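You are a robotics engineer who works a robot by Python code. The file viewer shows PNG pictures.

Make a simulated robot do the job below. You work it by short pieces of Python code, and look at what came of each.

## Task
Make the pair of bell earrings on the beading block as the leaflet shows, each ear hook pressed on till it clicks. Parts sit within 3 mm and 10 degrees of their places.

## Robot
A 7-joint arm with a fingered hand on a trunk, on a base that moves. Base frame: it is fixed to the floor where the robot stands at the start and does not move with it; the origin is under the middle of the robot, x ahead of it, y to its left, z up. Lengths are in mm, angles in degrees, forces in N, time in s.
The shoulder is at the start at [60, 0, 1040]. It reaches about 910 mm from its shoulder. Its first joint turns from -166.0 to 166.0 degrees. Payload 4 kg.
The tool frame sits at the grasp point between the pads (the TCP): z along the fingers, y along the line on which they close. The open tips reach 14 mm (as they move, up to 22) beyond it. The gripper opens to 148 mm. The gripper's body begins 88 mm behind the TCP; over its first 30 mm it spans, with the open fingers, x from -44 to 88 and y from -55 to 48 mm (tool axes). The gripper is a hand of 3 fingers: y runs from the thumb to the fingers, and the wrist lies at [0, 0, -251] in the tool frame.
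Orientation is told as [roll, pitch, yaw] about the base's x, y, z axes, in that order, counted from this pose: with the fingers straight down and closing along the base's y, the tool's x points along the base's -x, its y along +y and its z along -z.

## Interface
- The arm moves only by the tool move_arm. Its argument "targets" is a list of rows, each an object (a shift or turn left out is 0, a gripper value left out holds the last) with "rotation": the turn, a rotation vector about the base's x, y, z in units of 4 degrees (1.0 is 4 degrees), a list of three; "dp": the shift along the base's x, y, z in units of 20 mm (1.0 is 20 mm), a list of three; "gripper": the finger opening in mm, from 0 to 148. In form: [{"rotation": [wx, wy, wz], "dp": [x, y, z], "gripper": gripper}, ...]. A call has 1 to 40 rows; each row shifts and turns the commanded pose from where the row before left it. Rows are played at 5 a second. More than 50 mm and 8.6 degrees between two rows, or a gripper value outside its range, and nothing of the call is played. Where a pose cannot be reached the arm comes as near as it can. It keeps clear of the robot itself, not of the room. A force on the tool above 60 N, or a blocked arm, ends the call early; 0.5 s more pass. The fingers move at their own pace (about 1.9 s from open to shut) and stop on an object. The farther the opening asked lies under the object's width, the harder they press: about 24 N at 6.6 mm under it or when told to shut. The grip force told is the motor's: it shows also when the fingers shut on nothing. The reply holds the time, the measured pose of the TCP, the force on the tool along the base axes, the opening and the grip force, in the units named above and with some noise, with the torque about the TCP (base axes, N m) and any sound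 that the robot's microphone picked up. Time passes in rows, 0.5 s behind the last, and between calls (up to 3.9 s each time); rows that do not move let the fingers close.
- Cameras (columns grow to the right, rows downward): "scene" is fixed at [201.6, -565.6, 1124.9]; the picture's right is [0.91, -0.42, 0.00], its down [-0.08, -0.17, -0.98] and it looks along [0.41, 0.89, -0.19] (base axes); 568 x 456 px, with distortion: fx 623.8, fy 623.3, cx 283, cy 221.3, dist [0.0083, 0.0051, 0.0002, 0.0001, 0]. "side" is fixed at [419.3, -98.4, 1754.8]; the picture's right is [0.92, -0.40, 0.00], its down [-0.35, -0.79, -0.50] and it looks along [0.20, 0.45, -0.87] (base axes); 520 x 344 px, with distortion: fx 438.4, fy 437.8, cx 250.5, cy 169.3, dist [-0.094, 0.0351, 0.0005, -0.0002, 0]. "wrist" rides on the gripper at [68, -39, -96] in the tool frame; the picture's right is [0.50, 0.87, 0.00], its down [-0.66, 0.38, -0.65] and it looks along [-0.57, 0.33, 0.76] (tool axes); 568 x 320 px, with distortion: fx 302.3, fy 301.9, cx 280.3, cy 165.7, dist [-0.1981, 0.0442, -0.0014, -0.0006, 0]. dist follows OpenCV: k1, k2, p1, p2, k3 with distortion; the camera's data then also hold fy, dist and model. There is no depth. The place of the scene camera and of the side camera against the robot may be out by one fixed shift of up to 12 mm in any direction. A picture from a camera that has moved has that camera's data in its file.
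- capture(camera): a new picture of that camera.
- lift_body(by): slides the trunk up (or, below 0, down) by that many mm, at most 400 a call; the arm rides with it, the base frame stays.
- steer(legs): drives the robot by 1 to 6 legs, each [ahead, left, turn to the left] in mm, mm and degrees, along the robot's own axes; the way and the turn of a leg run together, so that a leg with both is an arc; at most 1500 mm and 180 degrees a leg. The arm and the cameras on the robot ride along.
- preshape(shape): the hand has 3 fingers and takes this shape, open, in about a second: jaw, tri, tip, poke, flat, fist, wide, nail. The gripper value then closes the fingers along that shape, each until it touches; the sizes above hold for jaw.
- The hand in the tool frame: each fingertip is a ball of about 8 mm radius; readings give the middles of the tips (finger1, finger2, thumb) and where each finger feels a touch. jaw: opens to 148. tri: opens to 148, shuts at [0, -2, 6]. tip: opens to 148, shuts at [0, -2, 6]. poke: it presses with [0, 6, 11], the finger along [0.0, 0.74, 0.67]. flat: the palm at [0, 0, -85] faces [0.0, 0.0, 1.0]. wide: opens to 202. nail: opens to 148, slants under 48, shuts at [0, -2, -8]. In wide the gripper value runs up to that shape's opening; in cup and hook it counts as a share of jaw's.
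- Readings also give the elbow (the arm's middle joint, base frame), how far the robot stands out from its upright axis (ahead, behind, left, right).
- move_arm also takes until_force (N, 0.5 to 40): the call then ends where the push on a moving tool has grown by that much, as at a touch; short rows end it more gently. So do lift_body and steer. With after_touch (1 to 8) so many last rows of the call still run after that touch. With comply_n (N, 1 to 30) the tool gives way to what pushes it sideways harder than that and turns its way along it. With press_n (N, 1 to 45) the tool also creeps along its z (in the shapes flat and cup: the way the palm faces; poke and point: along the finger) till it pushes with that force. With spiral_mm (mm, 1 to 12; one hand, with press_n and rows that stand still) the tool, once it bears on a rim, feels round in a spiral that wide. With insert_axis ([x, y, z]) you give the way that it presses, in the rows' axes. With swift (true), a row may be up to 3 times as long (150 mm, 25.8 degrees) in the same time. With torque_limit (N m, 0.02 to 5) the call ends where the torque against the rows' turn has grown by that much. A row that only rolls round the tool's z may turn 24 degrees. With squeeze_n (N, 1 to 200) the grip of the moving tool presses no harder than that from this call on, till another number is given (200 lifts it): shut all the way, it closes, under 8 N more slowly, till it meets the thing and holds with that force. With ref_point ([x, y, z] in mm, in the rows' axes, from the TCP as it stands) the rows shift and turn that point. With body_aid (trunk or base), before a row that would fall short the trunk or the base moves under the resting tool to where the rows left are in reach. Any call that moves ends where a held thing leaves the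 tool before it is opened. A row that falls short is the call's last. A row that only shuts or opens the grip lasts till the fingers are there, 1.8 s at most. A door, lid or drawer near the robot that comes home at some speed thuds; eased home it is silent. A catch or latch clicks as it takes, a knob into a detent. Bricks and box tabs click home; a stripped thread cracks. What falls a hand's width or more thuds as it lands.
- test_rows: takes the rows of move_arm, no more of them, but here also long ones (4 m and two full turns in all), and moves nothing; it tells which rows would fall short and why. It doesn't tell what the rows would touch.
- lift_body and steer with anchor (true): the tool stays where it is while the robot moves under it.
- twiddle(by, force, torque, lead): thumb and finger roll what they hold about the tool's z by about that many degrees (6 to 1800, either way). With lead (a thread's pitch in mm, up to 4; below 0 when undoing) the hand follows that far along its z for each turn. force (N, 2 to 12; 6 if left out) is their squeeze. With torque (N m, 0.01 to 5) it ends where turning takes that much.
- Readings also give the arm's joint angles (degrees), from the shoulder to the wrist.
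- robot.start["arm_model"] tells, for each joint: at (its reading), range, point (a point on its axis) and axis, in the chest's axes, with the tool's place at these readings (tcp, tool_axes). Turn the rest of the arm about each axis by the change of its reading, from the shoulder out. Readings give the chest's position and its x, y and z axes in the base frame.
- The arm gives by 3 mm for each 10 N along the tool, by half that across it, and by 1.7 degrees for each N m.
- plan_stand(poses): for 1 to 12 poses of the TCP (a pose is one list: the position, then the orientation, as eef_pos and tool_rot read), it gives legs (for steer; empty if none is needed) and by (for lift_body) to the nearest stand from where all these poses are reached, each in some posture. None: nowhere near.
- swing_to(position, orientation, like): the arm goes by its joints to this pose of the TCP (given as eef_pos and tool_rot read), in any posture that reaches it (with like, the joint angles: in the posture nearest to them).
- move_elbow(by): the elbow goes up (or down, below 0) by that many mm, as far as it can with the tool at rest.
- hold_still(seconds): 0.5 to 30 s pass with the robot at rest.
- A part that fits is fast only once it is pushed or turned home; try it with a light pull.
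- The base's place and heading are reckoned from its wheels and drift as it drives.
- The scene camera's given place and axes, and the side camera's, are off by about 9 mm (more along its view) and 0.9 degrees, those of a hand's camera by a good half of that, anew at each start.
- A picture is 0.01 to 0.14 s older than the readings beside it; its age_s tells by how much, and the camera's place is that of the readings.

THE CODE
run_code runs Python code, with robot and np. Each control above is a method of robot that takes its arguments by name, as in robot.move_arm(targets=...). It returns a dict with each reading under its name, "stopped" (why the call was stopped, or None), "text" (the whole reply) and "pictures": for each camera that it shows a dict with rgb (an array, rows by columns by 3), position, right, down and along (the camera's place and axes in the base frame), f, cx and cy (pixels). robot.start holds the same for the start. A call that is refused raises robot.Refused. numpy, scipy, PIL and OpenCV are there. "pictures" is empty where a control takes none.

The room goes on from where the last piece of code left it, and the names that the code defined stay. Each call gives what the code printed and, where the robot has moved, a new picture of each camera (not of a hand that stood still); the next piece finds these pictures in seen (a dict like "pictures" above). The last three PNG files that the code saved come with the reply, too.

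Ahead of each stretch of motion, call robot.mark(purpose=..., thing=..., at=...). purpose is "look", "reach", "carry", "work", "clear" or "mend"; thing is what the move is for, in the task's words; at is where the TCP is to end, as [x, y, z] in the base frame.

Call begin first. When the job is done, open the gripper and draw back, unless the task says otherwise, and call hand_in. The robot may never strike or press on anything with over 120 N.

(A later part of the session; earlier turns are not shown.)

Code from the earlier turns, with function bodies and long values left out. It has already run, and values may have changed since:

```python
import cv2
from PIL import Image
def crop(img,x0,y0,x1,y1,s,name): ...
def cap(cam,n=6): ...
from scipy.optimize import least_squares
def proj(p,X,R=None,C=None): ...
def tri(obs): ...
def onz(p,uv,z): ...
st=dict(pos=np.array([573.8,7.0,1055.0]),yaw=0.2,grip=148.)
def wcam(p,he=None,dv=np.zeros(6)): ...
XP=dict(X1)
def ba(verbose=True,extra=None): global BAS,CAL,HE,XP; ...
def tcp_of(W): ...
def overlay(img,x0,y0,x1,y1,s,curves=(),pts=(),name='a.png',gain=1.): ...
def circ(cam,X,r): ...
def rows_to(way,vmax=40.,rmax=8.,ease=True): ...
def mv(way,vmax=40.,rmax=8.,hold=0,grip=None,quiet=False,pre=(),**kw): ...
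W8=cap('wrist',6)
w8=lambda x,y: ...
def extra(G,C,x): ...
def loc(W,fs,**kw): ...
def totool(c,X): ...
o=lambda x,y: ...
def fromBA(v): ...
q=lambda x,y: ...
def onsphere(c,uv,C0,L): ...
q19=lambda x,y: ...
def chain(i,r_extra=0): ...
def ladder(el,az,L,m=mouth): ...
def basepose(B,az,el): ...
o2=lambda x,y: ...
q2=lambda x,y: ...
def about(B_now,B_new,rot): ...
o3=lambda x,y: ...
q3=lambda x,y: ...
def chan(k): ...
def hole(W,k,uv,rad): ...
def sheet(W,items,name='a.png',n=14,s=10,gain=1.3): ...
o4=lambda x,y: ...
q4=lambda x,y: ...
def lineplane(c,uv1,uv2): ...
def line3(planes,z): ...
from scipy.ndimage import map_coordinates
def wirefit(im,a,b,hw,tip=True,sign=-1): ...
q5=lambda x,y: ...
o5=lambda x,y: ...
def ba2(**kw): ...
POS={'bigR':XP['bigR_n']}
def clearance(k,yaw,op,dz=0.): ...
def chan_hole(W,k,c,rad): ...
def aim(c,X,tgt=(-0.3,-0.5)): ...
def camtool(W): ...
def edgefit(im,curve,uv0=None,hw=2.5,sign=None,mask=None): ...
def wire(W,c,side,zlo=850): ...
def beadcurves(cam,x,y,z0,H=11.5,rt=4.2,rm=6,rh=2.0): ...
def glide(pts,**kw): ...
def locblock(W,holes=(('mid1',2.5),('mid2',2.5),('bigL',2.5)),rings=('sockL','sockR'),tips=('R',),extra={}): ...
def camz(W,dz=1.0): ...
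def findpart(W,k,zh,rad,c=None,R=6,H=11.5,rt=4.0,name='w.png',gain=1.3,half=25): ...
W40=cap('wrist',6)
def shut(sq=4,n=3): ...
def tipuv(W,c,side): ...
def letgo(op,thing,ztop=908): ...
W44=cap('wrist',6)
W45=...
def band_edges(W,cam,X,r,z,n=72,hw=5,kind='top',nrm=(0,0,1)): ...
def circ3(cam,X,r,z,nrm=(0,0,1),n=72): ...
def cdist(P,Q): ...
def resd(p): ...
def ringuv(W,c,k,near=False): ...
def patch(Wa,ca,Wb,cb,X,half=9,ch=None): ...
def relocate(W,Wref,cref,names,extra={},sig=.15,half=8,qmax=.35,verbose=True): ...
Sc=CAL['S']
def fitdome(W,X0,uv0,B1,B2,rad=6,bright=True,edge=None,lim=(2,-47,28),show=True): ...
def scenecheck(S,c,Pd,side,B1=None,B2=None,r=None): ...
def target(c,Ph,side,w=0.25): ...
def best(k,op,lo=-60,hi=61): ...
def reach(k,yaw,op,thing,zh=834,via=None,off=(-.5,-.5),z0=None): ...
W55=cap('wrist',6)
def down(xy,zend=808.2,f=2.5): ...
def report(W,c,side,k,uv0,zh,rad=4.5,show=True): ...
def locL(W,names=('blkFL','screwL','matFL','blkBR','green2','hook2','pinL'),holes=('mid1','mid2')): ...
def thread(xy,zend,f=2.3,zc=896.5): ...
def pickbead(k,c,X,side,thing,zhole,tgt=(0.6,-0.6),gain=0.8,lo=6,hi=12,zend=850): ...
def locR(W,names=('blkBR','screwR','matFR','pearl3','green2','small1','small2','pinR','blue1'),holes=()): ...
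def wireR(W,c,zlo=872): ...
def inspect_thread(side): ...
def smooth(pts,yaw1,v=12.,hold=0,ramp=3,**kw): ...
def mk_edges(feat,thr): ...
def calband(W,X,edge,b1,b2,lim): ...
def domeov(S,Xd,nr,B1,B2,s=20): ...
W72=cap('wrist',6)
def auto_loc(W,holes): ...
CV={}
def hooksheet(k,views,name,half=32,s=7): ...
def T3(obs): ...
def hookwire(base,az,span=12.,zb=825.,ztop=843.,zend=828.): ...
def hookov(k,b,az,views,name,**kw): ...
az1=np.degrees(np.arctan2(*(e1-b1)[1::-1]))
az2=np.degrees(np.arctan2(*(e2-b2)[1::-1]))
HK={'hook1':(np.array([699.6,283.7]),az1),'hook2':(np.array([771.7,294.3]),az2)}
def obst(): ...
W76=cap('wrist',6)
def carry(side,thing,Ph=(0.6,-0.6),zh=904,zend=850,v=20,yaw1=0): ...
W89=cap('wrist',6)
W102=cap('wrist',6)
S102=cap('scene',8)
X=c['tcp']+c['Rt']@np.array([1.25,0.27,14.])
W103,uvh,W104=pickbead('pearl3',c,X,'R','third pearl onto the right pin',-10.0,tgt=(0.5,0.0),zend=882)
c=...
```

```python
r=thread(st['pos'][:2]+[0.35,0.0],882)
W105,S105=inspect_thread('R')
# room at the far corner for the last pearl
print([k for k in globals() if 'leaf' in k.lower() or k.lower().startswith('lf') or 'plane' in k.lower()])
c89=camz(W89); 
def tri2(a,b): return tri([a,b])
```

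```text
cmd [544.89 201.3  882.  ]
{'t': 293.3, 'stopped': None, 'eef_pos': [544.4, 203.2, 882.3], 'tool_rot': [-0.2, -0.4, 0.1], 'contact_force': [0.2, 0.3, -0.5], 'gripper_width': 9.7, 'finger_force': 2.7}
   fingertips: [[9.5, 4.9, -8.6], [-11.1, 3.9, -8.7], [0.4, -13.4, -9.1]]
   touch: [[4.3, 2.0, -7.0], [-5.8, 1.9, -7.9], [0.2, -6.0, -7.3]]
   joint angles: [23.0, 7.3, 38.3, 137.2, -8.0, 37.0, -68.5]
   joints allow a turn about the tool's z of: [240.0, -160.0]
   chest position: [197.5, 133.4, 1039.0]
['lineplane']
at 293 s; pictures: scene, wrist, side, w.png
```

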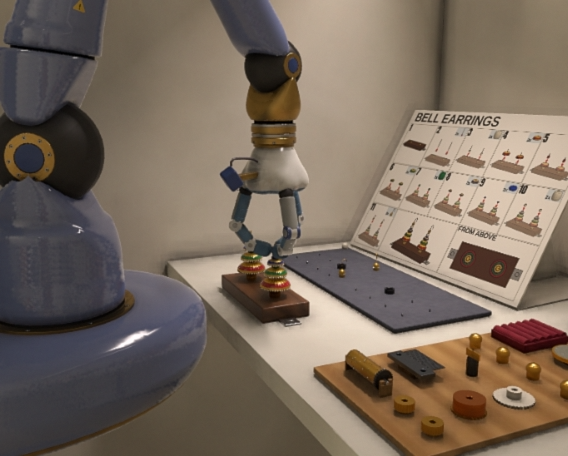

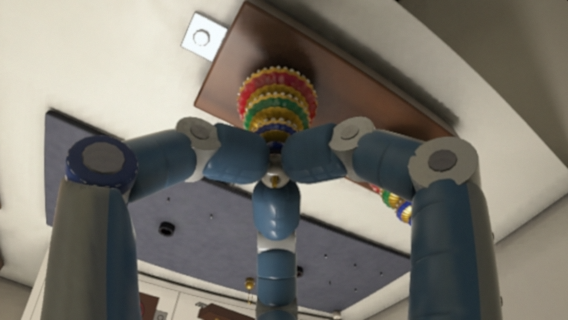

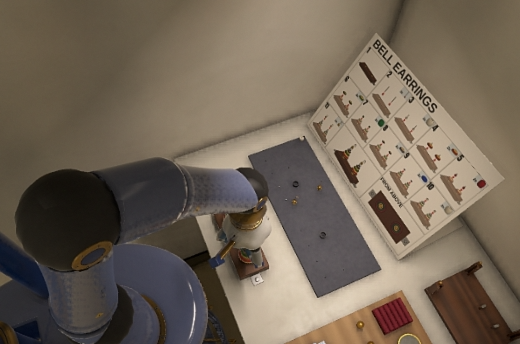

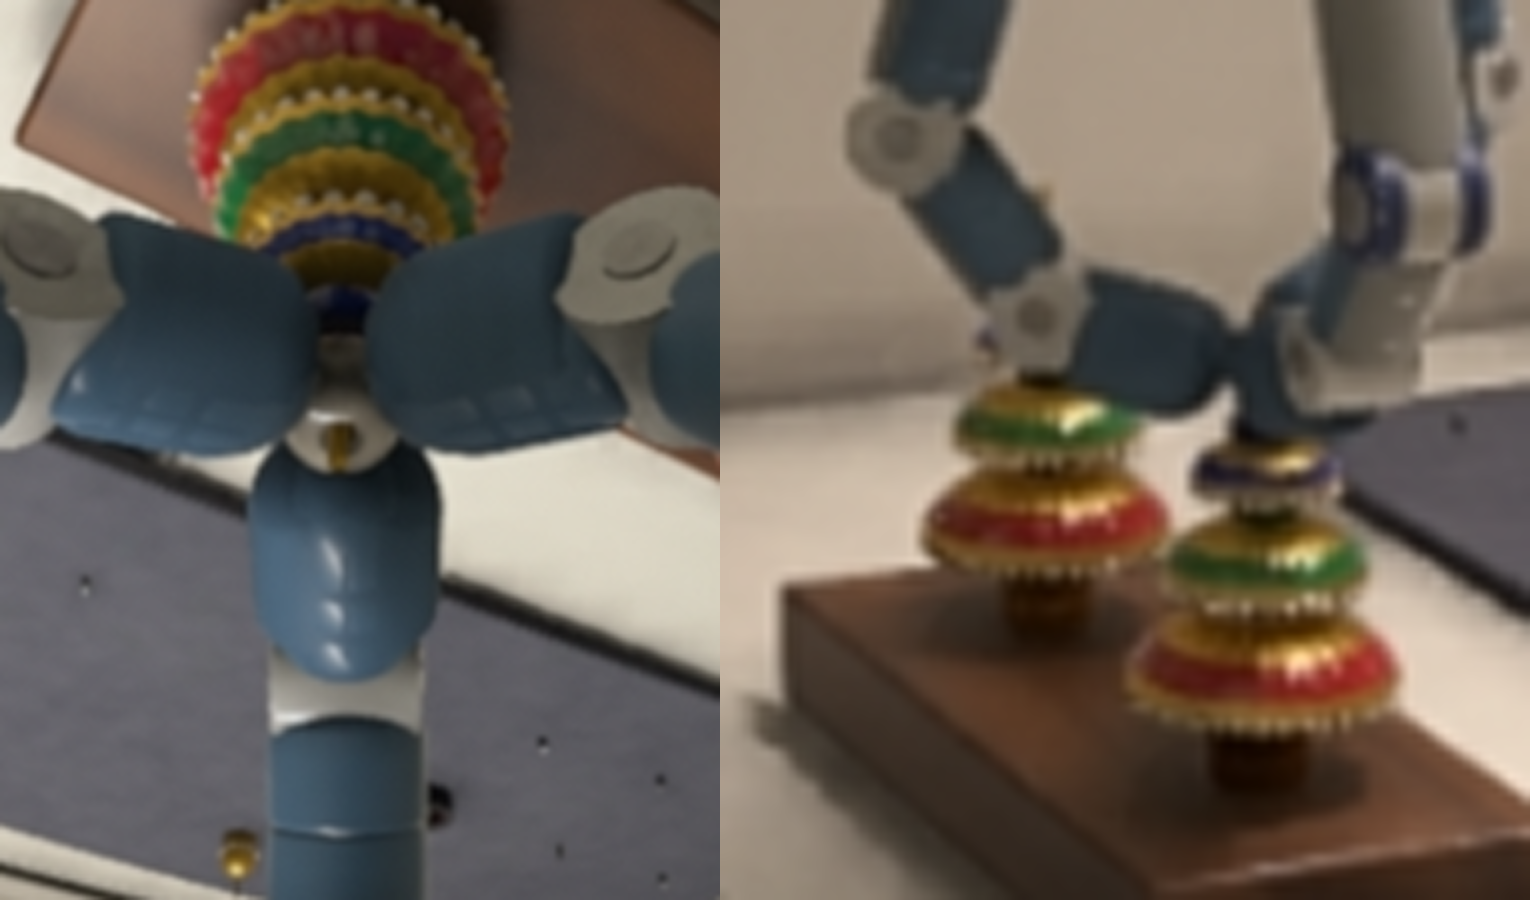

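```python
Dc=CAL['D']
Lf=[tri([(Sc,np.array(a)),(Dc,np.array(b))]) for a,b in [((349.8,244.8),(308.2,123.3)),((413.8,109.8),(375.8,33.3)),((517.3,305.8),(399.8,258.3))]]
for X_,e in Lf: print(X_.round(1),e)
A_,B_,C_=[l[0] for l in Lf]; nL=np.cross(B_-A_,C_-A_); nL/=np.linalg.norm(nL); nL*=-np.sign(nL[0]); print(nL)
c55=auto_loc(W55,[('small1',4),('pearl3_h',2.5),('red1_h',3.2)])
print('wall foot from W55',onz(c55,[(470,20),(463,80),(457,110)],802.5).round(1))
P=XP['pearl4'][:2]
for yaw in (0,10,20,25,30,35):
    dl=[];dw=[]
    for a_ in (-90,30,150):
        u=np.array([np.cos(np.radians(a_+yaw)),np.sin(np.radians(a_+yaw))])
        for rr,z,rad in [(19,8.3,9.5),(40,15.5,12),(56,42,11),(42,90,14)]:
            Q=np.r_[P+u*rr,809+z]; dl.append((Q-A_)@nL-rad); dw.append(515-Q[1]-rad)
    print(yaw,round(min(dl),1),round(min(dw),1))
```

```text
[836.7 484.3 801. ] [array([ 1.5, -0.1]), array([-1.1, -0.1])]
[ 979.1  488.7 1064.8] [array([ 0.9, -0.1]), array([-0.8, -0. ])]
[859.4  64.4 806.3] [array([ 0.8, -0.1]), array([-0.5, -0.1])]
[-0.879 -0.042  0.475]
{'small1': [-0.06, -0.11], 'pearl3_h': [0.09, -0.04], 'red1_h': [0.01, 0.15]}
wall foot from W55 [[717.5 515.7 802.5]
 [746.8 516.8 802.5]
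 [763.9 516.7 802.5]]
0 5.9 36.0
10 9.2 28.0
20 13.3 21.1
25 15.6 18.2
30 18.2 15.5
35 18.4 13.3
at 293 s; pictures: none, as the robot has not moved
```

```python
letgo(22,'third pearl')
r=reach('pearl4',27,22,'last pearl',zh=832,off=(-.3,-.5))
W106=cap('wrist',6); S106=cap('scene',8)
c,X=findpart(W106,'pearl4',819.0,3.5)
crop(S106['rgb'],215,210,375,310,6,'s.png')
```

```text
open 20.8 [0.8, -0.3, 0.1] []
cmd [795.21 439.46 832.  ]
{'t': 298.0, 'stopped': None, 'eef_pos': [794.0, 440.7, 832.2], 'tool_rot': [-0.2, -0.4, 27.1], 'contact_force': [-0.2, 0.5, -0.6], 'gripper_width': 21.0, 'finger_force': 0.0}
   fingertips: [[15.5, 8.4, -7.9], [-16.7, 9.3, -9.3], [0.2, -18.2, -8.7]]
   joint angles: [-14.5, 63.1, 35.1, 55.5, -33.4, 69.5, -72.1]
   joints allow a turn about the tool's z of: [270.0, -110.0]
   chest position: [197.8, 132.3, 1039.0]
pearl4 found [795.82 440.11 819.  ] vs [795.51 439.96 819.  ] tool [ 0.09 -0.15 14.  ]
at 298 s; pictures: scene, wrist, side, w.png, s.png
```

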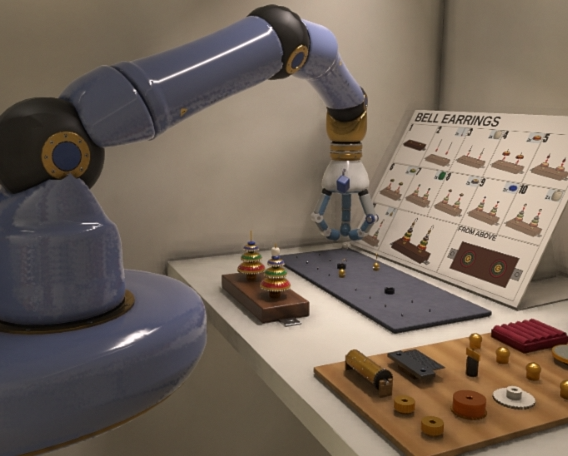

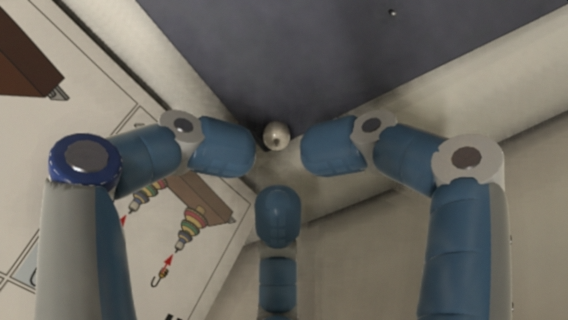

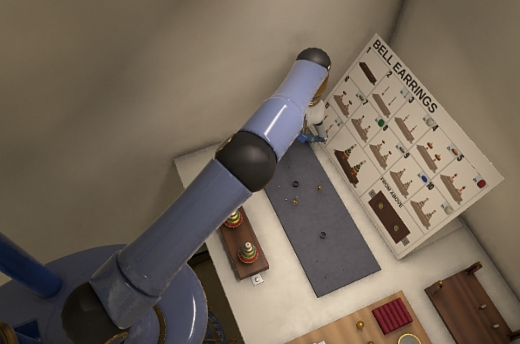

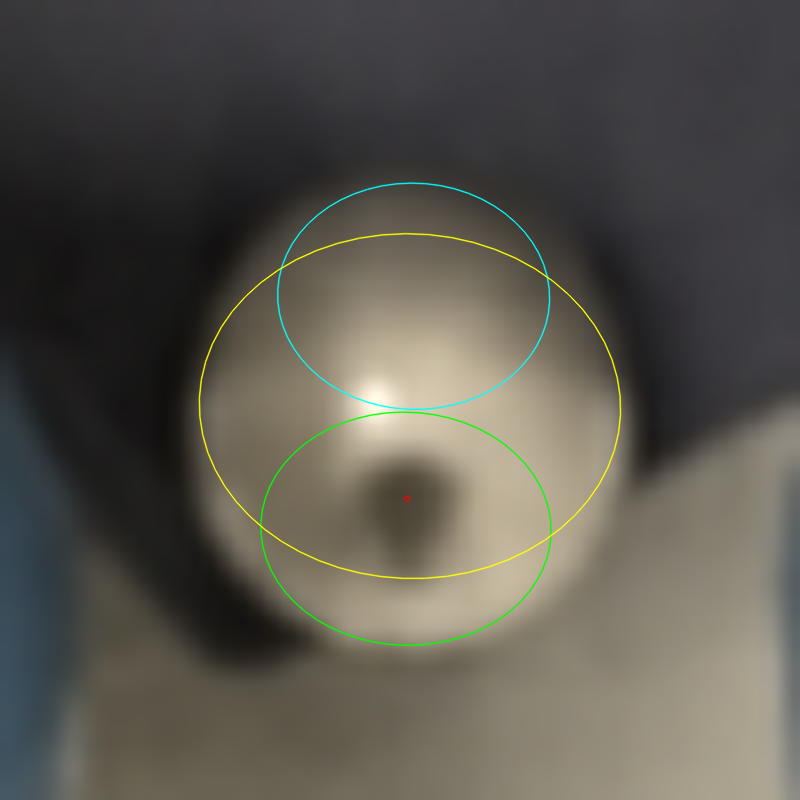

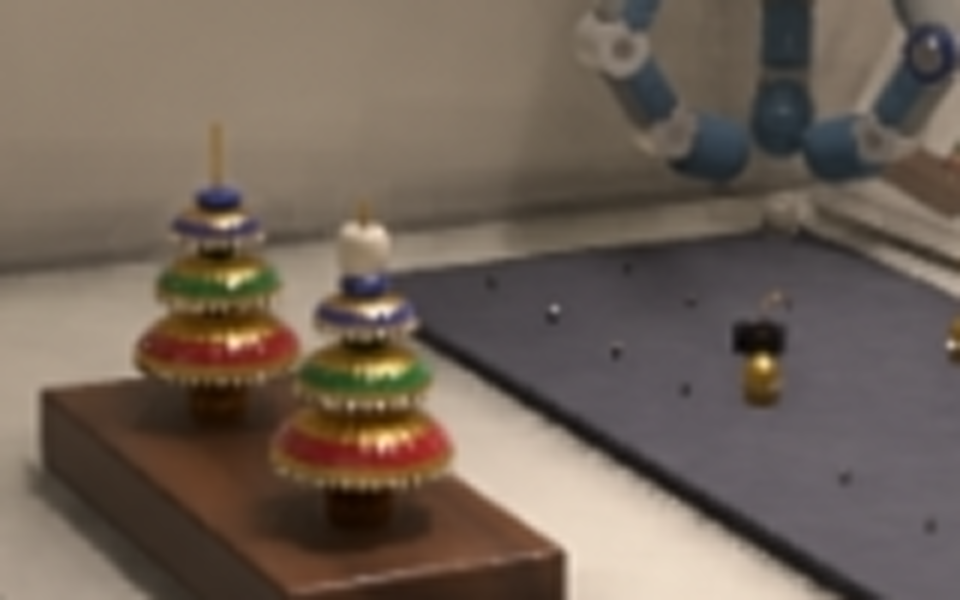

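```python
W107,uvh,W108=pickbead('pearl4',c,X,'L','last pearl onto the left pin',-10.0,tgt=(0.3,-0.1),zend=882)
if W108 is not None:
    c=locL(W108,names=('blkFL','screwL','matFL','hook2','pinL','hook1'),holes=()); Ph,dT=report(W108,c,'L','pearl',uvh,-10.0); xy=target(c,Ph,'L')
```

```text
[795.474 439.519]
cmd [795.47 439.52 808.2 ]
{'t': 299.6, 'stopped': None, 'eef_pos': [795.8, 440.2, 806.8], 'tool_rot': [-0.2, -0.4, 27.1], 'contact_force': [0.4, 0.6, 0.9], 'gripper_width': 21.0, 'finger_force': 0.2}
   fingertips: [[15.5, 8.4, -7.9], [-16.7, 9.3, -9.3], [0.2, -18.2, -8.7]]
   touch: [[16.6, 8.7, 0.6], -, -]
   joint angles: [-14.8, 65.2, 34.3, 55.5, -33.9, 67.3, -71.9]
   joints allow a turn about the tool's z of: [270.0, -110.0]
   chest position: [197.8, 132.3, 1039.0]
{'t': 300.9, 'stopped': None, 'eef_pos': [795.8, 440.2, 806.7], 'tool_rot': [-0.2, -0.4, 27.1], 'contact_force': [-0.5, 0.5, 0.2], 'gripper_width': 8.0, 'finger_force': 4.1}
   mean force: [-0.26, 0.04, 0.56]
   fingertips: [[10.1, 6.6, -7.6], [-9.8, 5.7, -8.1], [-0.2, -11.2, -9.1]]
   touch: [[5.0, 3.2, -8.1], [-5.5, 3.1, -6.2], [-0.3, -5.3, -8.3]]
   joint angles: [-14.8, 65.2, 34.3, 55.5, -33.9, 67.3, -71.9]
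   joints allow a turn about the tool's z of: [270.0, -110.0]
   chest position: [197.8, 132.3, 1039.0]
hole [277.198 178.839] [ -0.19   0.93 -10.  ]
cmd [545.21 290.22 904.  ] 23 rows
{'t': 305.8, 'stopped': None, 'eef_pos': [546.1, 291.9, 903.5], 'tool_rot': [0.1, -0.4, 0.2], 'contact_force': [0.6, -0.6, 0.4], 'gripper_width': 7.5, 'finger_force': 4.4}
   fingertips: [[10.1, 6.6, -7.6], [-9.8, 5.7, -8.1], [-0.3, -11.9, -7.9]]
   touch: [[5.0, 3.3, -6.9], [-4.2, 3.5, -7.5], [0.0, -5.6, -8.6]]
   joint angles: [10.8, 10.1, 42.4, 129.6, -10.1, 43.1, -51.5]
   joints allow a turn about the tool's z of: [230.0, -170.0]
   chest position: [197.6, 132.3, 1038.5]
skip hook1 0.37
tcp-cmd [ 0.38 -0.22  2.26] res {'blkFL': [-0.0, -0.35], 'screwL': [-0.02, 0.38], 'matFL': [0.17, -0.02], 'hook2': [0.07, 0.01], 'pinL': [-0.22, -0.09]}
tip model [0.18 1.19 8.46] tip seen [0.6  0.73 8.46] [278.13 148.22] | hole [277.06 178.39] [ -0.01   0.77 -10.  ]
target cmd [545.36 290.46] shift [0.15 0.24] | by this view alone [-0.1   0.45]
at 306 s; pictures: scene, wrist, side, w0.png, w.png
```

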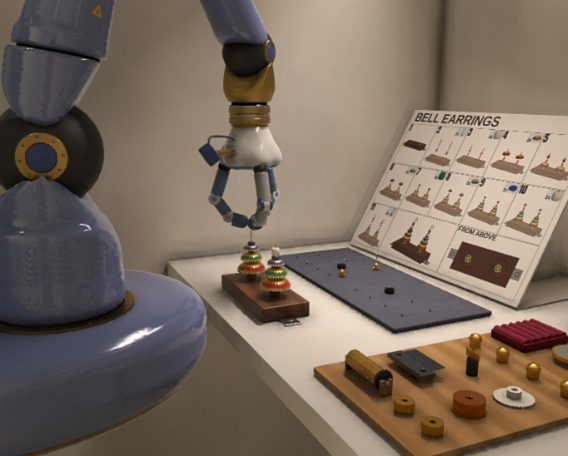

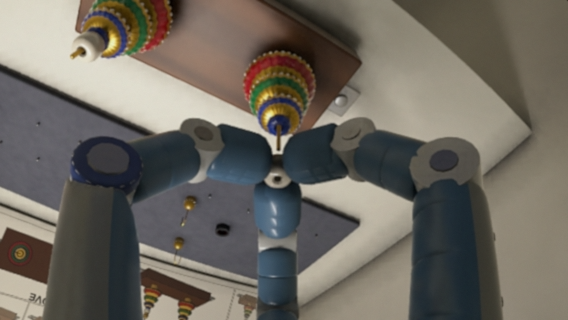

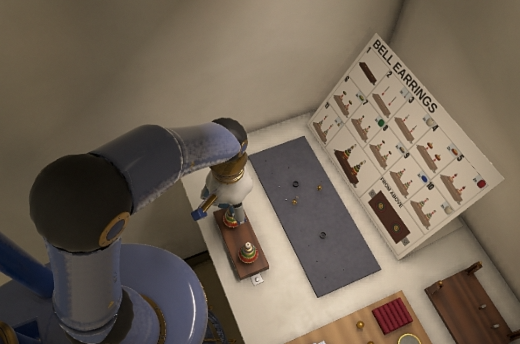

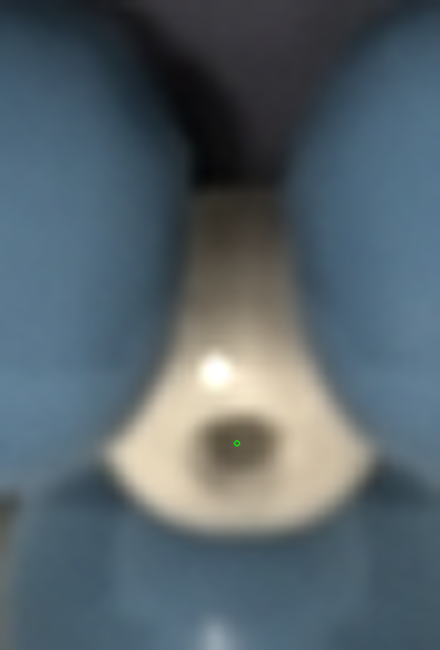

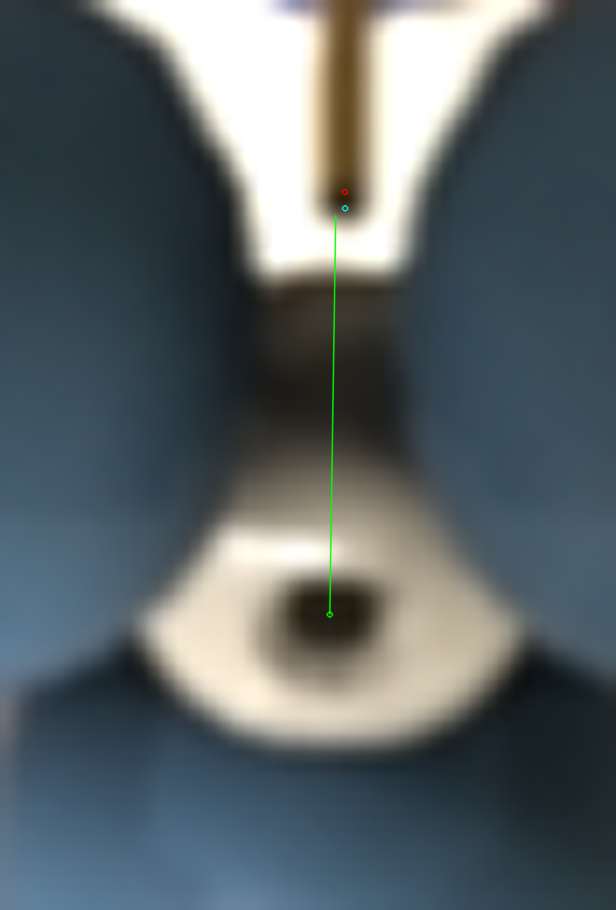

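```python
r=thread(st['pos'][:2]+[-0.1,0.2],882)
W109,S109=inspect_thread('L')
def rectify(W,c,u0,u1,v0,v1,s=4):
    """picture of the leaflet seen square on: u to the reader's right, v upward (mm from its lower left corner)"""
    eu=(C_-A_)/np.linalg.norm(C_-A_); ev=np.cross(nL,eu); ev*=np.sign(ev[2])
    U,Vv=np.meshgrid(np.arange(u0,u1,1/s),np.arange(v1,v0,-1/s)); G=A_+U[...,None]*eu+Vv[...,None]*ev
    uv=proj(c,G.reshape(-1,3)).reshape(*U.shape,2).astype(np.float32)
    return cv2.remap(W['rgb'],uv[...,0],uv[...,1],cv2.INTER_CUBIC)
Image.fromarray(np.vstack([rectify(W72,wcam(W72),200,420,0,100,6),rectify(S109,Sc,80,300,0,110,6)])).save('l.png')
```

```text
cmd [545.11 290.42 882.  ]
{'t': 308.1, 'stopped': None, 'eef_pos': [545.2, 291.8, 881.6], 'tool_rot': [0.0, -0.4, 0.3], 'contact_force': [0.9, 0.5, 0.5], 'gripper_width': 7.9, 'finger_force': 4.1}
   fingertips: [[10.2, 4.9, -8.4], [-10.7, 6.0, -8.0], [-0.3, -11.9, -7.9]]
   touch: [[5.1, 1.8, -6.3], [-4.3, 1.9, -6.1], [0.1, -5.2, -7.4]]
   joint angles: [8.6, 13.6, 40.8, 131.1, -14.2, 39.2, -47.7]
   joints allow a turn about the tool's z of: [230.0, -170.0]
   chest position: [197.6, 132.2, 1038.5]
at 308 s; pictures: scene, wrist, side, w.png, l.png
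```

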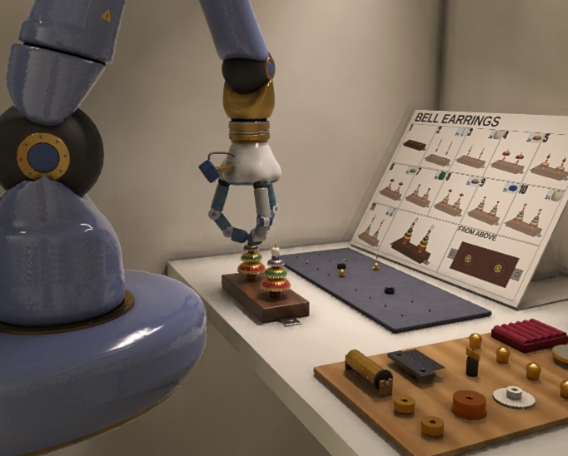

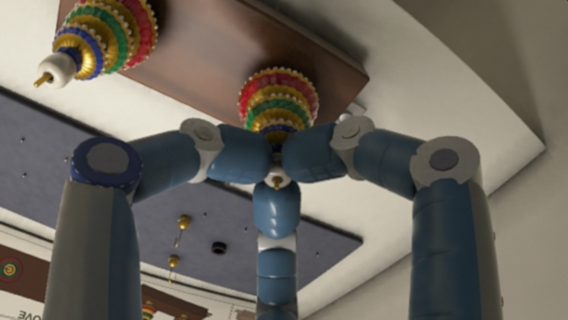

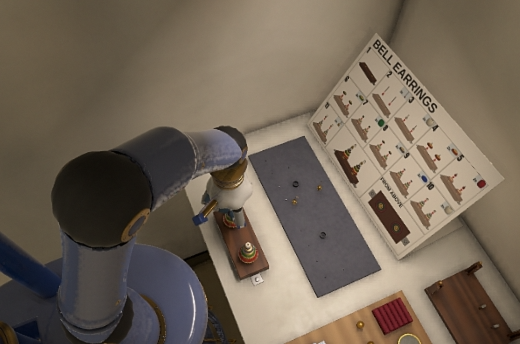

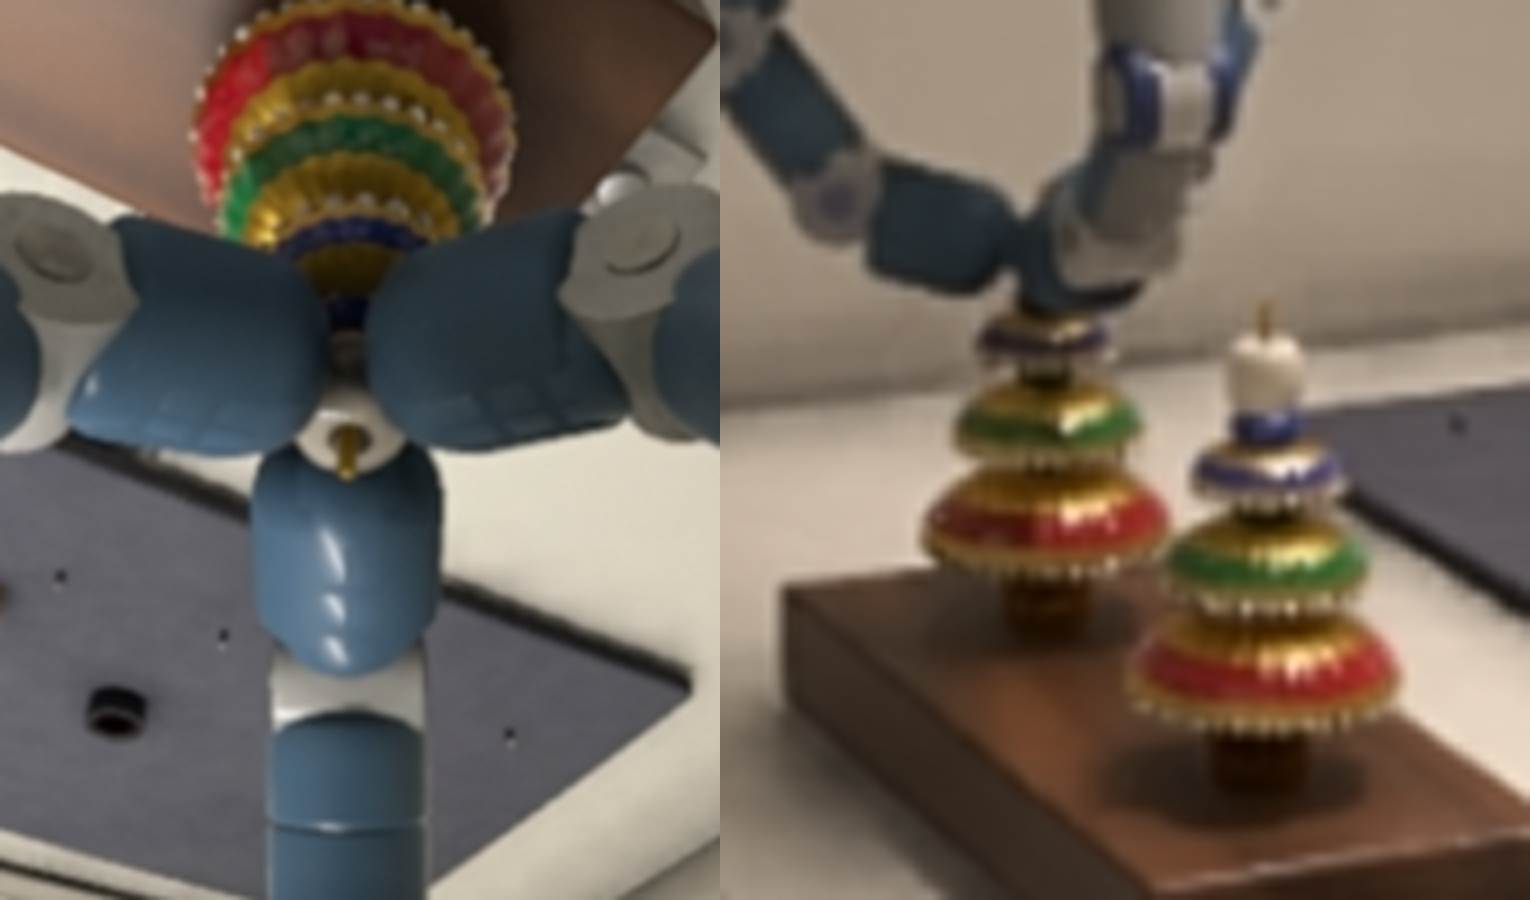

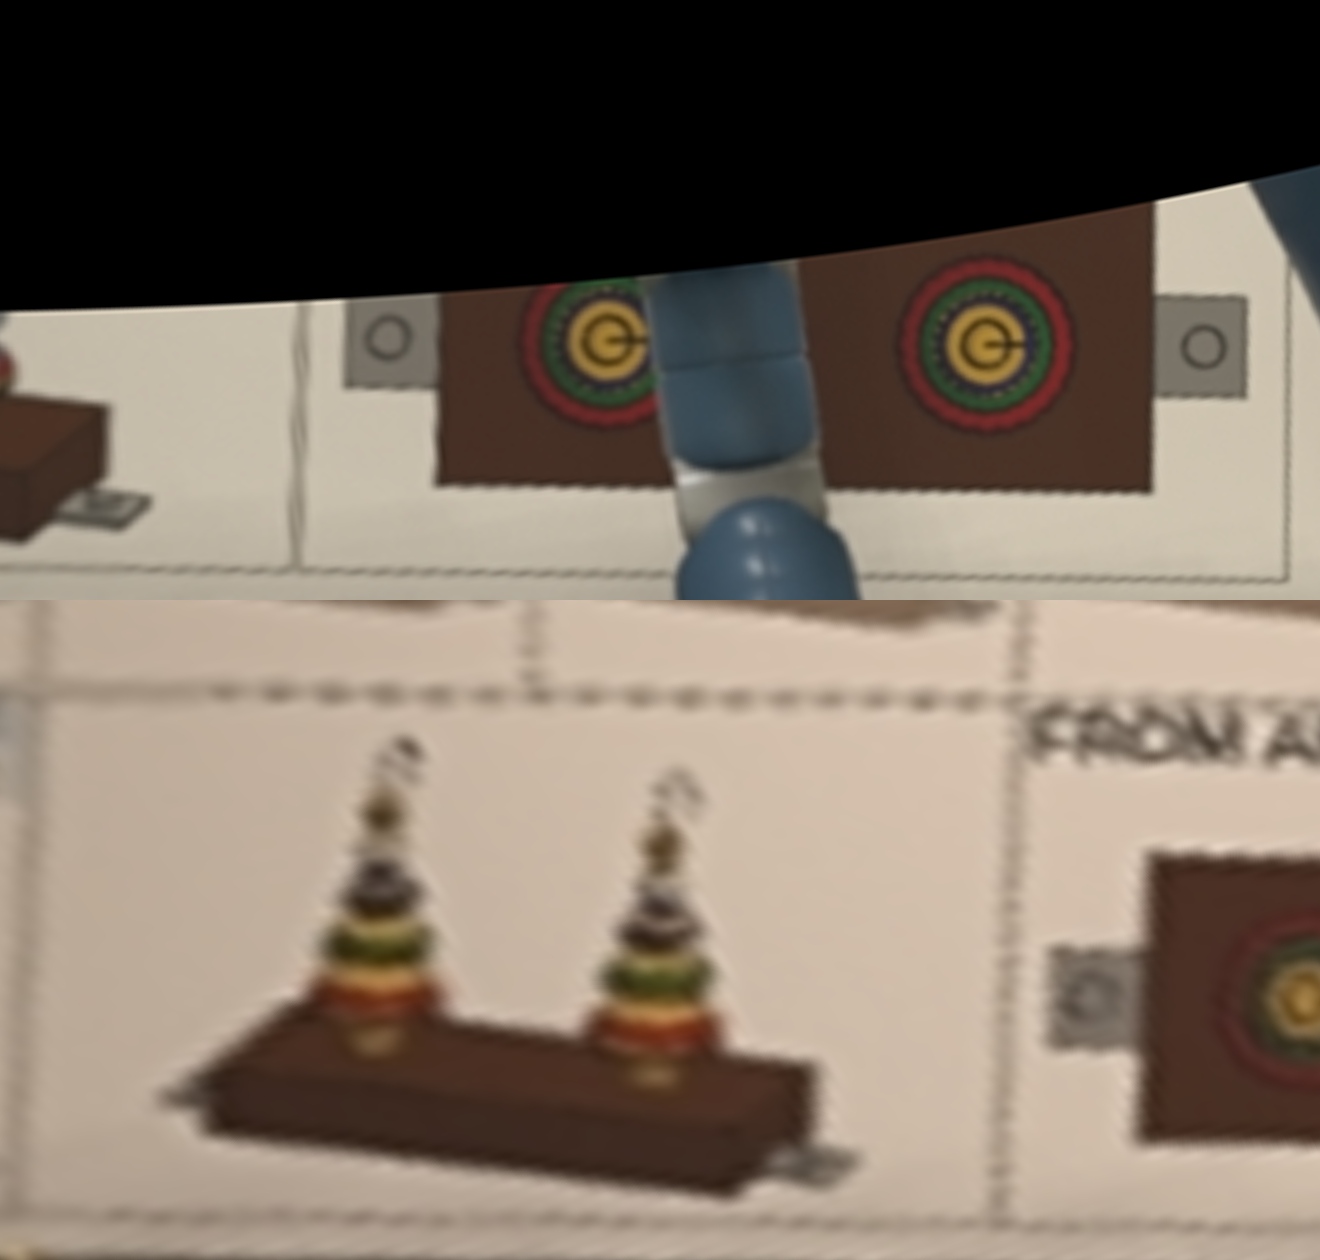

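```python
_obst1=obst
def obst(skip=None):
    o=_obst1()
    return {k:v for k,v in o.items() if not (SKIP and k.endswith(SKIP) and k!=SKIP)}
for k in ('hook1','hook2'):
    SKIP=k; POS[k]=np.r_[HK[k][0],814.]
    print(k,[(y,round(float(clearance(k,y,22)[0]),1),clearance(k,y,22)[1]) for y in (range(5,50,5) if k=='hook1' else range(65,115,5))])
SKIP=None
# reach test for both turns
def testpath(way):
    rows,_=rows_to(way,vmax=400,rmax=60,ease=False) if False else rows_to(way,vmax=120,rmax=25,ease=False)
    return robot.test_rows(targets=rows)
r=testpath([([545,291,915],0,None),([699.6,283.7,850],28,None),([699.6,283.7,808],28,None),([699.6,283.7,900],28,None),([545.3,201.4,915],-53,None),([545.3,201.4,890],-53,None),([545.3,201.4,935],-53,None),([771.7,294.3,870],85,None),([771.7,294.3,808],85,None),([771.7,294.3,900],85,None),([545.4,291.2,915],-58,None),([545.4,291.2,890],-58,None)])
print(r['text'] if isinstance(r,dict) and 'text' in r else r)
```

```text
hook1 [(5, -4.2, 'post5'), (10, -2.9, 'post5'), (15, -1.5, 'post5'), (20, -0.0, 'post5'), (25, 0.2, 'pinL'), (30, -0.1, 'pinL'), (35, 0.1, 'pinL'), (40, 0.8, 'pinL'), (45, 2.3, 'pinL')]
hook2 [(65, 17.7, 'w2hook1'), (70, 22.0, 'w2hook1'), (75, 22.4, 'pinL'), (80, 19.1, 'pinL'), (85, 16.0, 'pinL'), (90, 13.0, 'pinL'), (95, 10.3, 'pinL'), (100, 8.0, 'pinL'), (105, 6.2, 'pinL'), (110, 5.0, 'pinL')]
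every row is in reach
fingertips at the last pose, as now bent (base frame): [[545.0, 304.0, 898.0], [557.0, 286.0, 898.0], [536.0, 286.0, 898.0]]
at 308 s; pictures: scene, wrist, side
```

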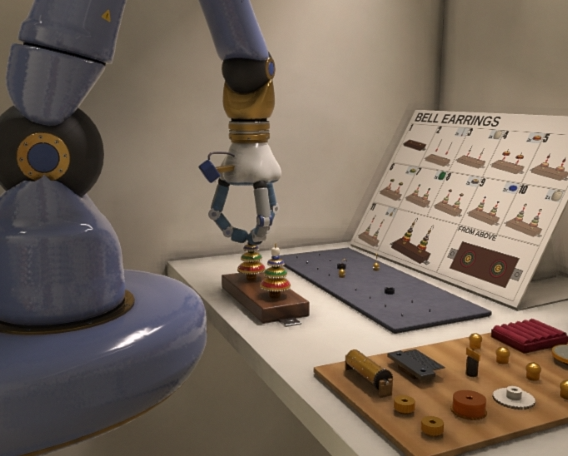

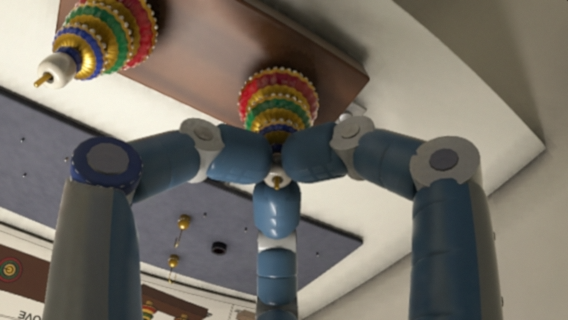

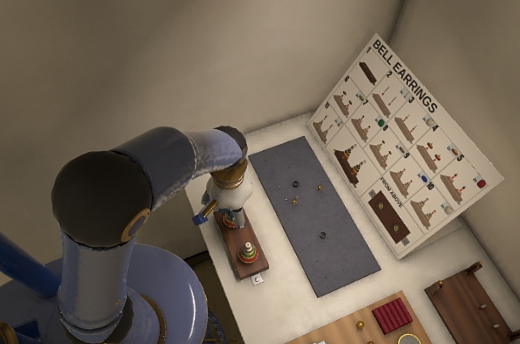

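```python
letgo(23,'last pearl')
x,y,z=st['pos']; px,py=HK['hook2'][0]+[-.2,-.4]
robot.mark(purpose='reach',thing='ear hook',at=[px,py,809])
r=mv([([x,y,908],None,None),([x+26,y,921],8,None),([px-60,py,895],70,None),([px-6,py,872],83,None),([px,py,856],83,None),([px,py,834],83,None)],vmax=30,rmax=8,hold=1)
W110=cap('wrist',8); S110=cap('scene',10)
c=camz(W110); b=np.r_[HK['hook2'][0],809.]
def hookcurves(c,b,az,nr=None):
    return [(proj(c,hookwire(b,az,span=9.,zb=821.3,ztop=837.,zend=825.3)+[0,0,b[2]-809]),(0,255,0)),(circ(c,b,5.0),(0,255,255)),(circ(c,b+[0,0,5.3],5.6),(255,0,0))]
overlay(W110['rgb'],235,105,320,200,10,name='w.png',gain=1.3,curves=hookcurves(c,b,az2))
crop(S110['rgb'],215,210,305,310,9,'s.png')
```

```text
open 21.6 [-1.3, 1.1, 0.1] []
cmd [771.5 293.9 834. ]
{'t': 312.7, 'stopped': None, 'eef_pos': [770.9, 294.8, 833.9], 'tool_rot': [0.1, -0.1, 83.3], 'contact_force': [0.2, 0.2, -0.6], 'gripper_width': 21.9, 'finger_force': 0.1}
   fingertips: [[16.9, 9.3, -8.2], [-17.2, 9.9, -7.9], [-0.4, -19.5, -7.2]]
   joint angles: [10.5, 53.1, 45.0, 83.6, -40.4, 60.2, -129.7]
   joints allow a turn about the tool's z of: [360.0, -50.0]
   chest position: [197.8, 132.2, 1038.9]
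at 313 s; pictures: scene, wrist, side, w.png, s.png
```

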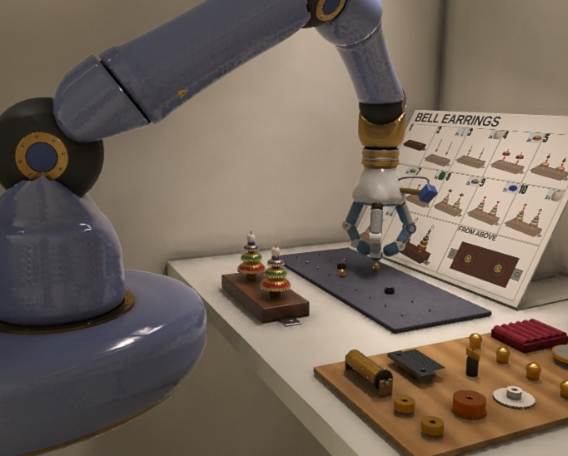

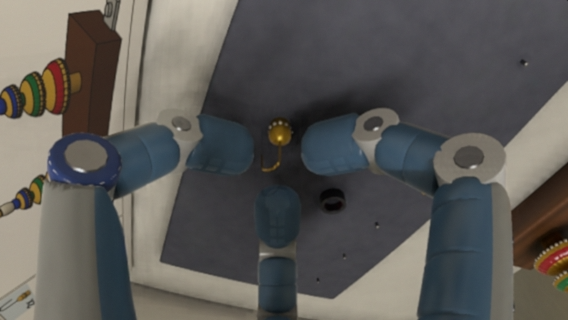

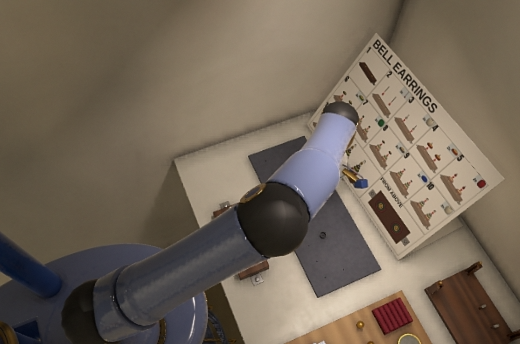

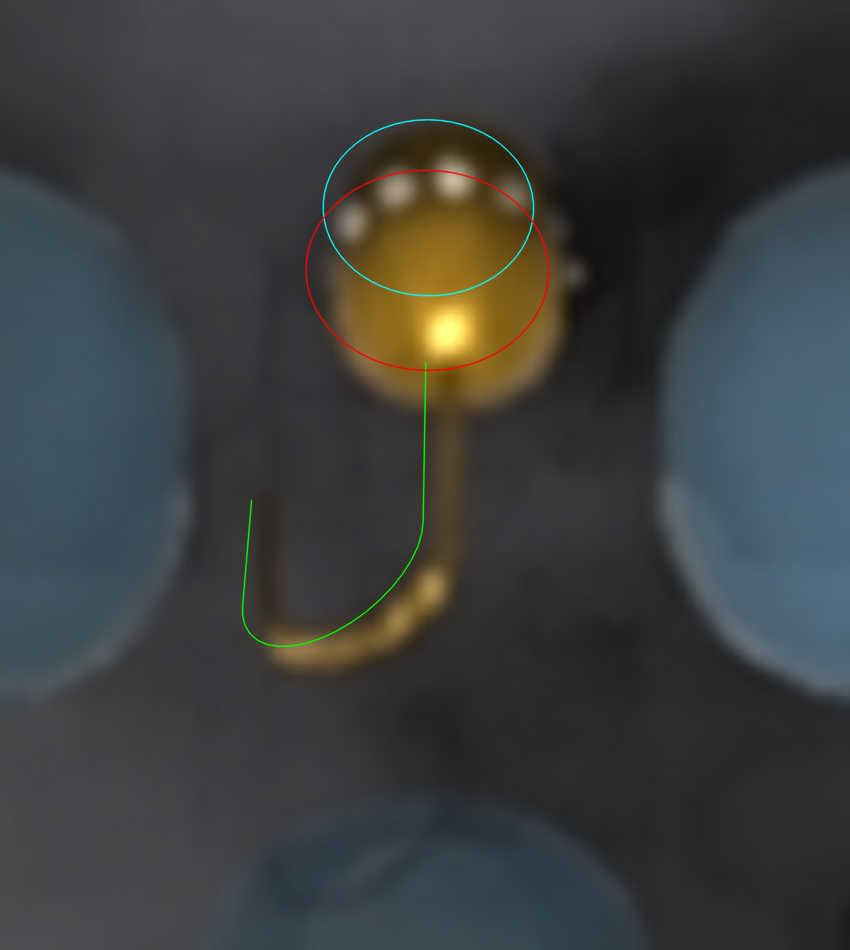

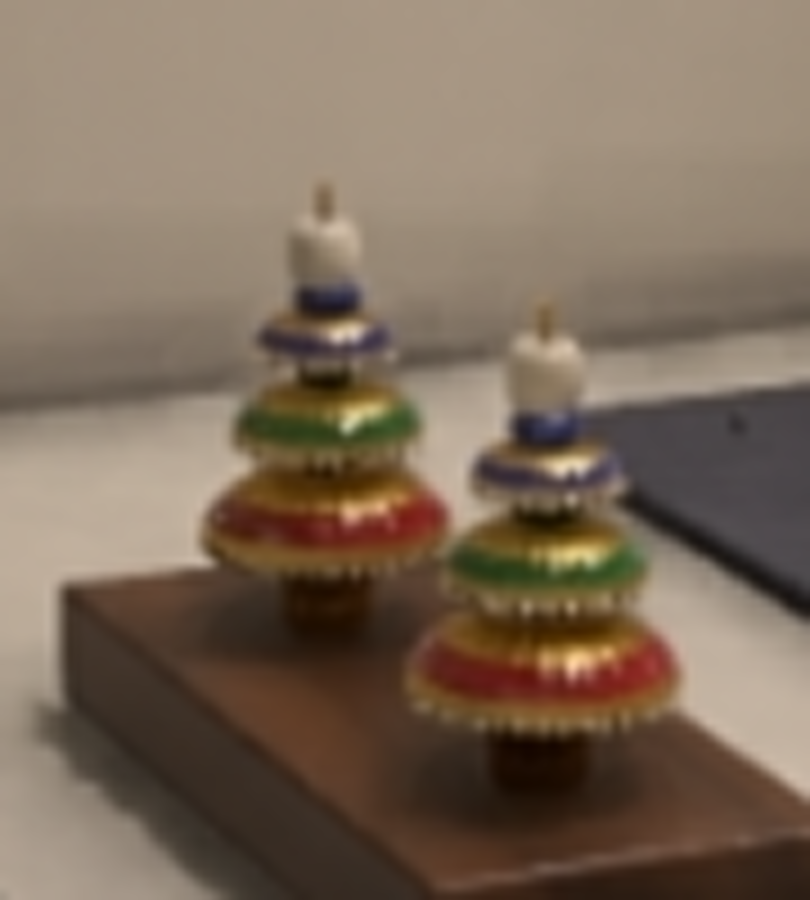

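```python
def wire3(b,az,shape,tilt=(0,0),n=1.0,up=1):
    """hook wire: base centre b, curl azimuth az (about +z of the frame), up=+1 world / -1 tool frame"""
    span,top,zend=shape; r=span/2; zc=top-r
    s1=np.arange(14.5,zc,n); t=np.linspace(0,np.pi,int(np.pi*r/n)+1); s2=np.arange(zc-n,zend+1.2,-n)
    q=np.vstack([np.c_[0*s1,s1],np.c_[r*(1-np.cos(t)),zc+r*np.sin(t)],np.c_[span+0*s2,s2]])
    ax=np.array([tilt[0],tilt[1],up*1.]); ax/=np.linalg.norm(ax); u=np.array([np.cos(np.radians(az)),np.sin(np.radians(az)),0]); u-=ax*(u@ax); u/=np.linalg.norm(u)
    return np.array(b)+q[:,:1]*u+q[:,1:]*ax, np.array(b)+span*u+zend*ax
def ridge(W,P,hw=3.,feat=None,thr=6):
    f=W['f32']; g=(f[:,:,0]+f[:,:,1])/2-f[:,:,2] if feat is None else feat(f)
    T=np.gradient(P,axis=0); N=np.c_[T[:,1],-T[:,0]]; N/=np.linalg.norm(N,axis=1)[:,None]+1e-9
    s=np.arange(-hw-1.5,hw+1.51,.2); G=P[:,None,:]+s[None,:,None]*N[:,None,:]; v=map_coordinates(g,[G[...,1],G[...,0]],order=1)
    l=v[:,:5].mean(1); r_=v[:,-5:].mean(1); v=v-(l[:,None]+(r_-l)[:,None]*(s-s[0])/(s[-1]-s[0]))
    m=v.max(1); w=np.clip(v-.4*m[:,None],0,None); o=(w*s).sum(1)/(w.sum(1)+1e-9); ok=(m>thr)&(np.abs(l-r_)<m*1.2)
    return (P+o[:,None]*N)[ok]
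def odist(P,Q):
    from scipy.spatial import cKDTree
    i=cKDTree(P).query(Q)[1]; T=np.gradient(P,axis=0); N=np.c_[T[:,1],-T[:,0]]; N/=np.linalg.norm(N,axis=1)[:,None]+1e-9
    return ((Q-P[i])*N[i]).sum(1)
def camq(W,pos):
    p,Rt=tcp_of(W); return wcam(W,None,np.r_[0,0,0,np.array(pos)+[.3,.5,1.0]-p])
VW=[('hook2',W110,c,np.array([2.4,.8])),('hook1',W102,camq(W102,[774.19,238.16,832]),None),('hook1',W40,CV['40'][1],None),('hook1',W44,CV['44'][1],None),('hook1',W45,CV['45'][1],None),('hook2',W76,camq(W76,[749.34,369.5,832]),None),('hook1',W8,CV['W8'][1],None)]
shape=np.array([9.,28.,16.3]); azs={'hook1':az1,'hook2':az2}; offs=[]
for k,W,c_,o in VW:
    P=proj(c_,wire3(np.r_[HK[k][0],809],azs[k],shape,n=.3)[0]); f=W['f32']; g=(f[:,:,0]+f[:,:,1])/2-f[:,:,2]
    sc=[(np.mean(np.minimum(map_coordinates(g,[P[:,1]+j,P[:,0]+i],order=1),45)),i,j) for i in np.arange(-5,5.1,.5) for j in np.arange(-5,5.1,.5)]
    offs.append(np.array(max(sc)[1:]))
print(offs)
for it in range(3):
    Q=[ridge(W,proj(c_,wire3(np.r_[HK[k][0],809],azs[k],shape)[0])+o,hw=2.2) for (k,W,c_,_),o in zip(VW,offs)]
    def f(p):
        e=[]
        for i,(k,W,c_,_) in enumerate(VW):
            e.append(odist(proj(c_,wire3(np.r_[HK[k][0],809],p[2 if k=='hook1' else 3],(p[0],p[1],16.3),n=.15)[0])+p[4+2*i:6+2*i],Q[i])); e.append(p[4+2*i:6+2*i]*.15)
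        return np.concatenate(e)
    s=least_squares(f,np.r_[shape[:2],azs['hook1'],azs['hook2'],np.concatenate(offs)],loss='soft_l1',f_scale=.3,diff_step=None,x_scale=1,jac='3-point')
    shape[:2]=s.x[:2]; azs={'hook1':s.x[2],'hook2':s.x[3]}; offs=list(s.x[4:].reshape(-1,2))
print(shape,azs,np.round(offs,1).tolist(),np.median(np.abs(s.fun)))
T=[]
for (k,W,c_,_),o,q in zip(VW,offs,Q):
    P=proj(c_,wire3(np.r_[HK[k][0],809],azs[k],shape)[0])+o; u=P.mean(0); x0,y0=int(u[0])-30+100,int(u[1])-38+100
    T.append(overlay(cv2.copyMakeBorder(W['rgb'],100,100,100,100,cv2.BORDER_CONSTANT),x0,y0,x0+60,y0+64,7,name=None,gain=1.4,curves=[(P+100,(0,255,0))],pts=[(proj(c_,wire3(np.r_[HK[k][0],809],azs[k],shape)[1])+o+100,(255,0,0))]))
T.append(np.zeros_like(T[0])); Image.fromarray(np.vstack([np.hstack(T[:4]),np.hstack(T[4:])])).save('h1.png')
```

```text
[array([3., 1.]), array([4.5, 0. ]), array([0. , 0.5]), array([0., 1.]), array([1.5, 1. ]), array([-2.,  2.]), array([1. , 0.5])]
[ 8.596 28.798 16.3  ] {'hook1': np.float64(-9.739616042778225), 'hook2': np.float64(51.32506044678527)} [[2.5, 0.1], [3.1, -0.8], [-1.5, -0.0], [-0.6, -0.2], [0.7, -0.3], [-1.2, 0.2], [0.1, -0.5]] 0.10069418389095866
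at 313 s; pictures: h1.png
```

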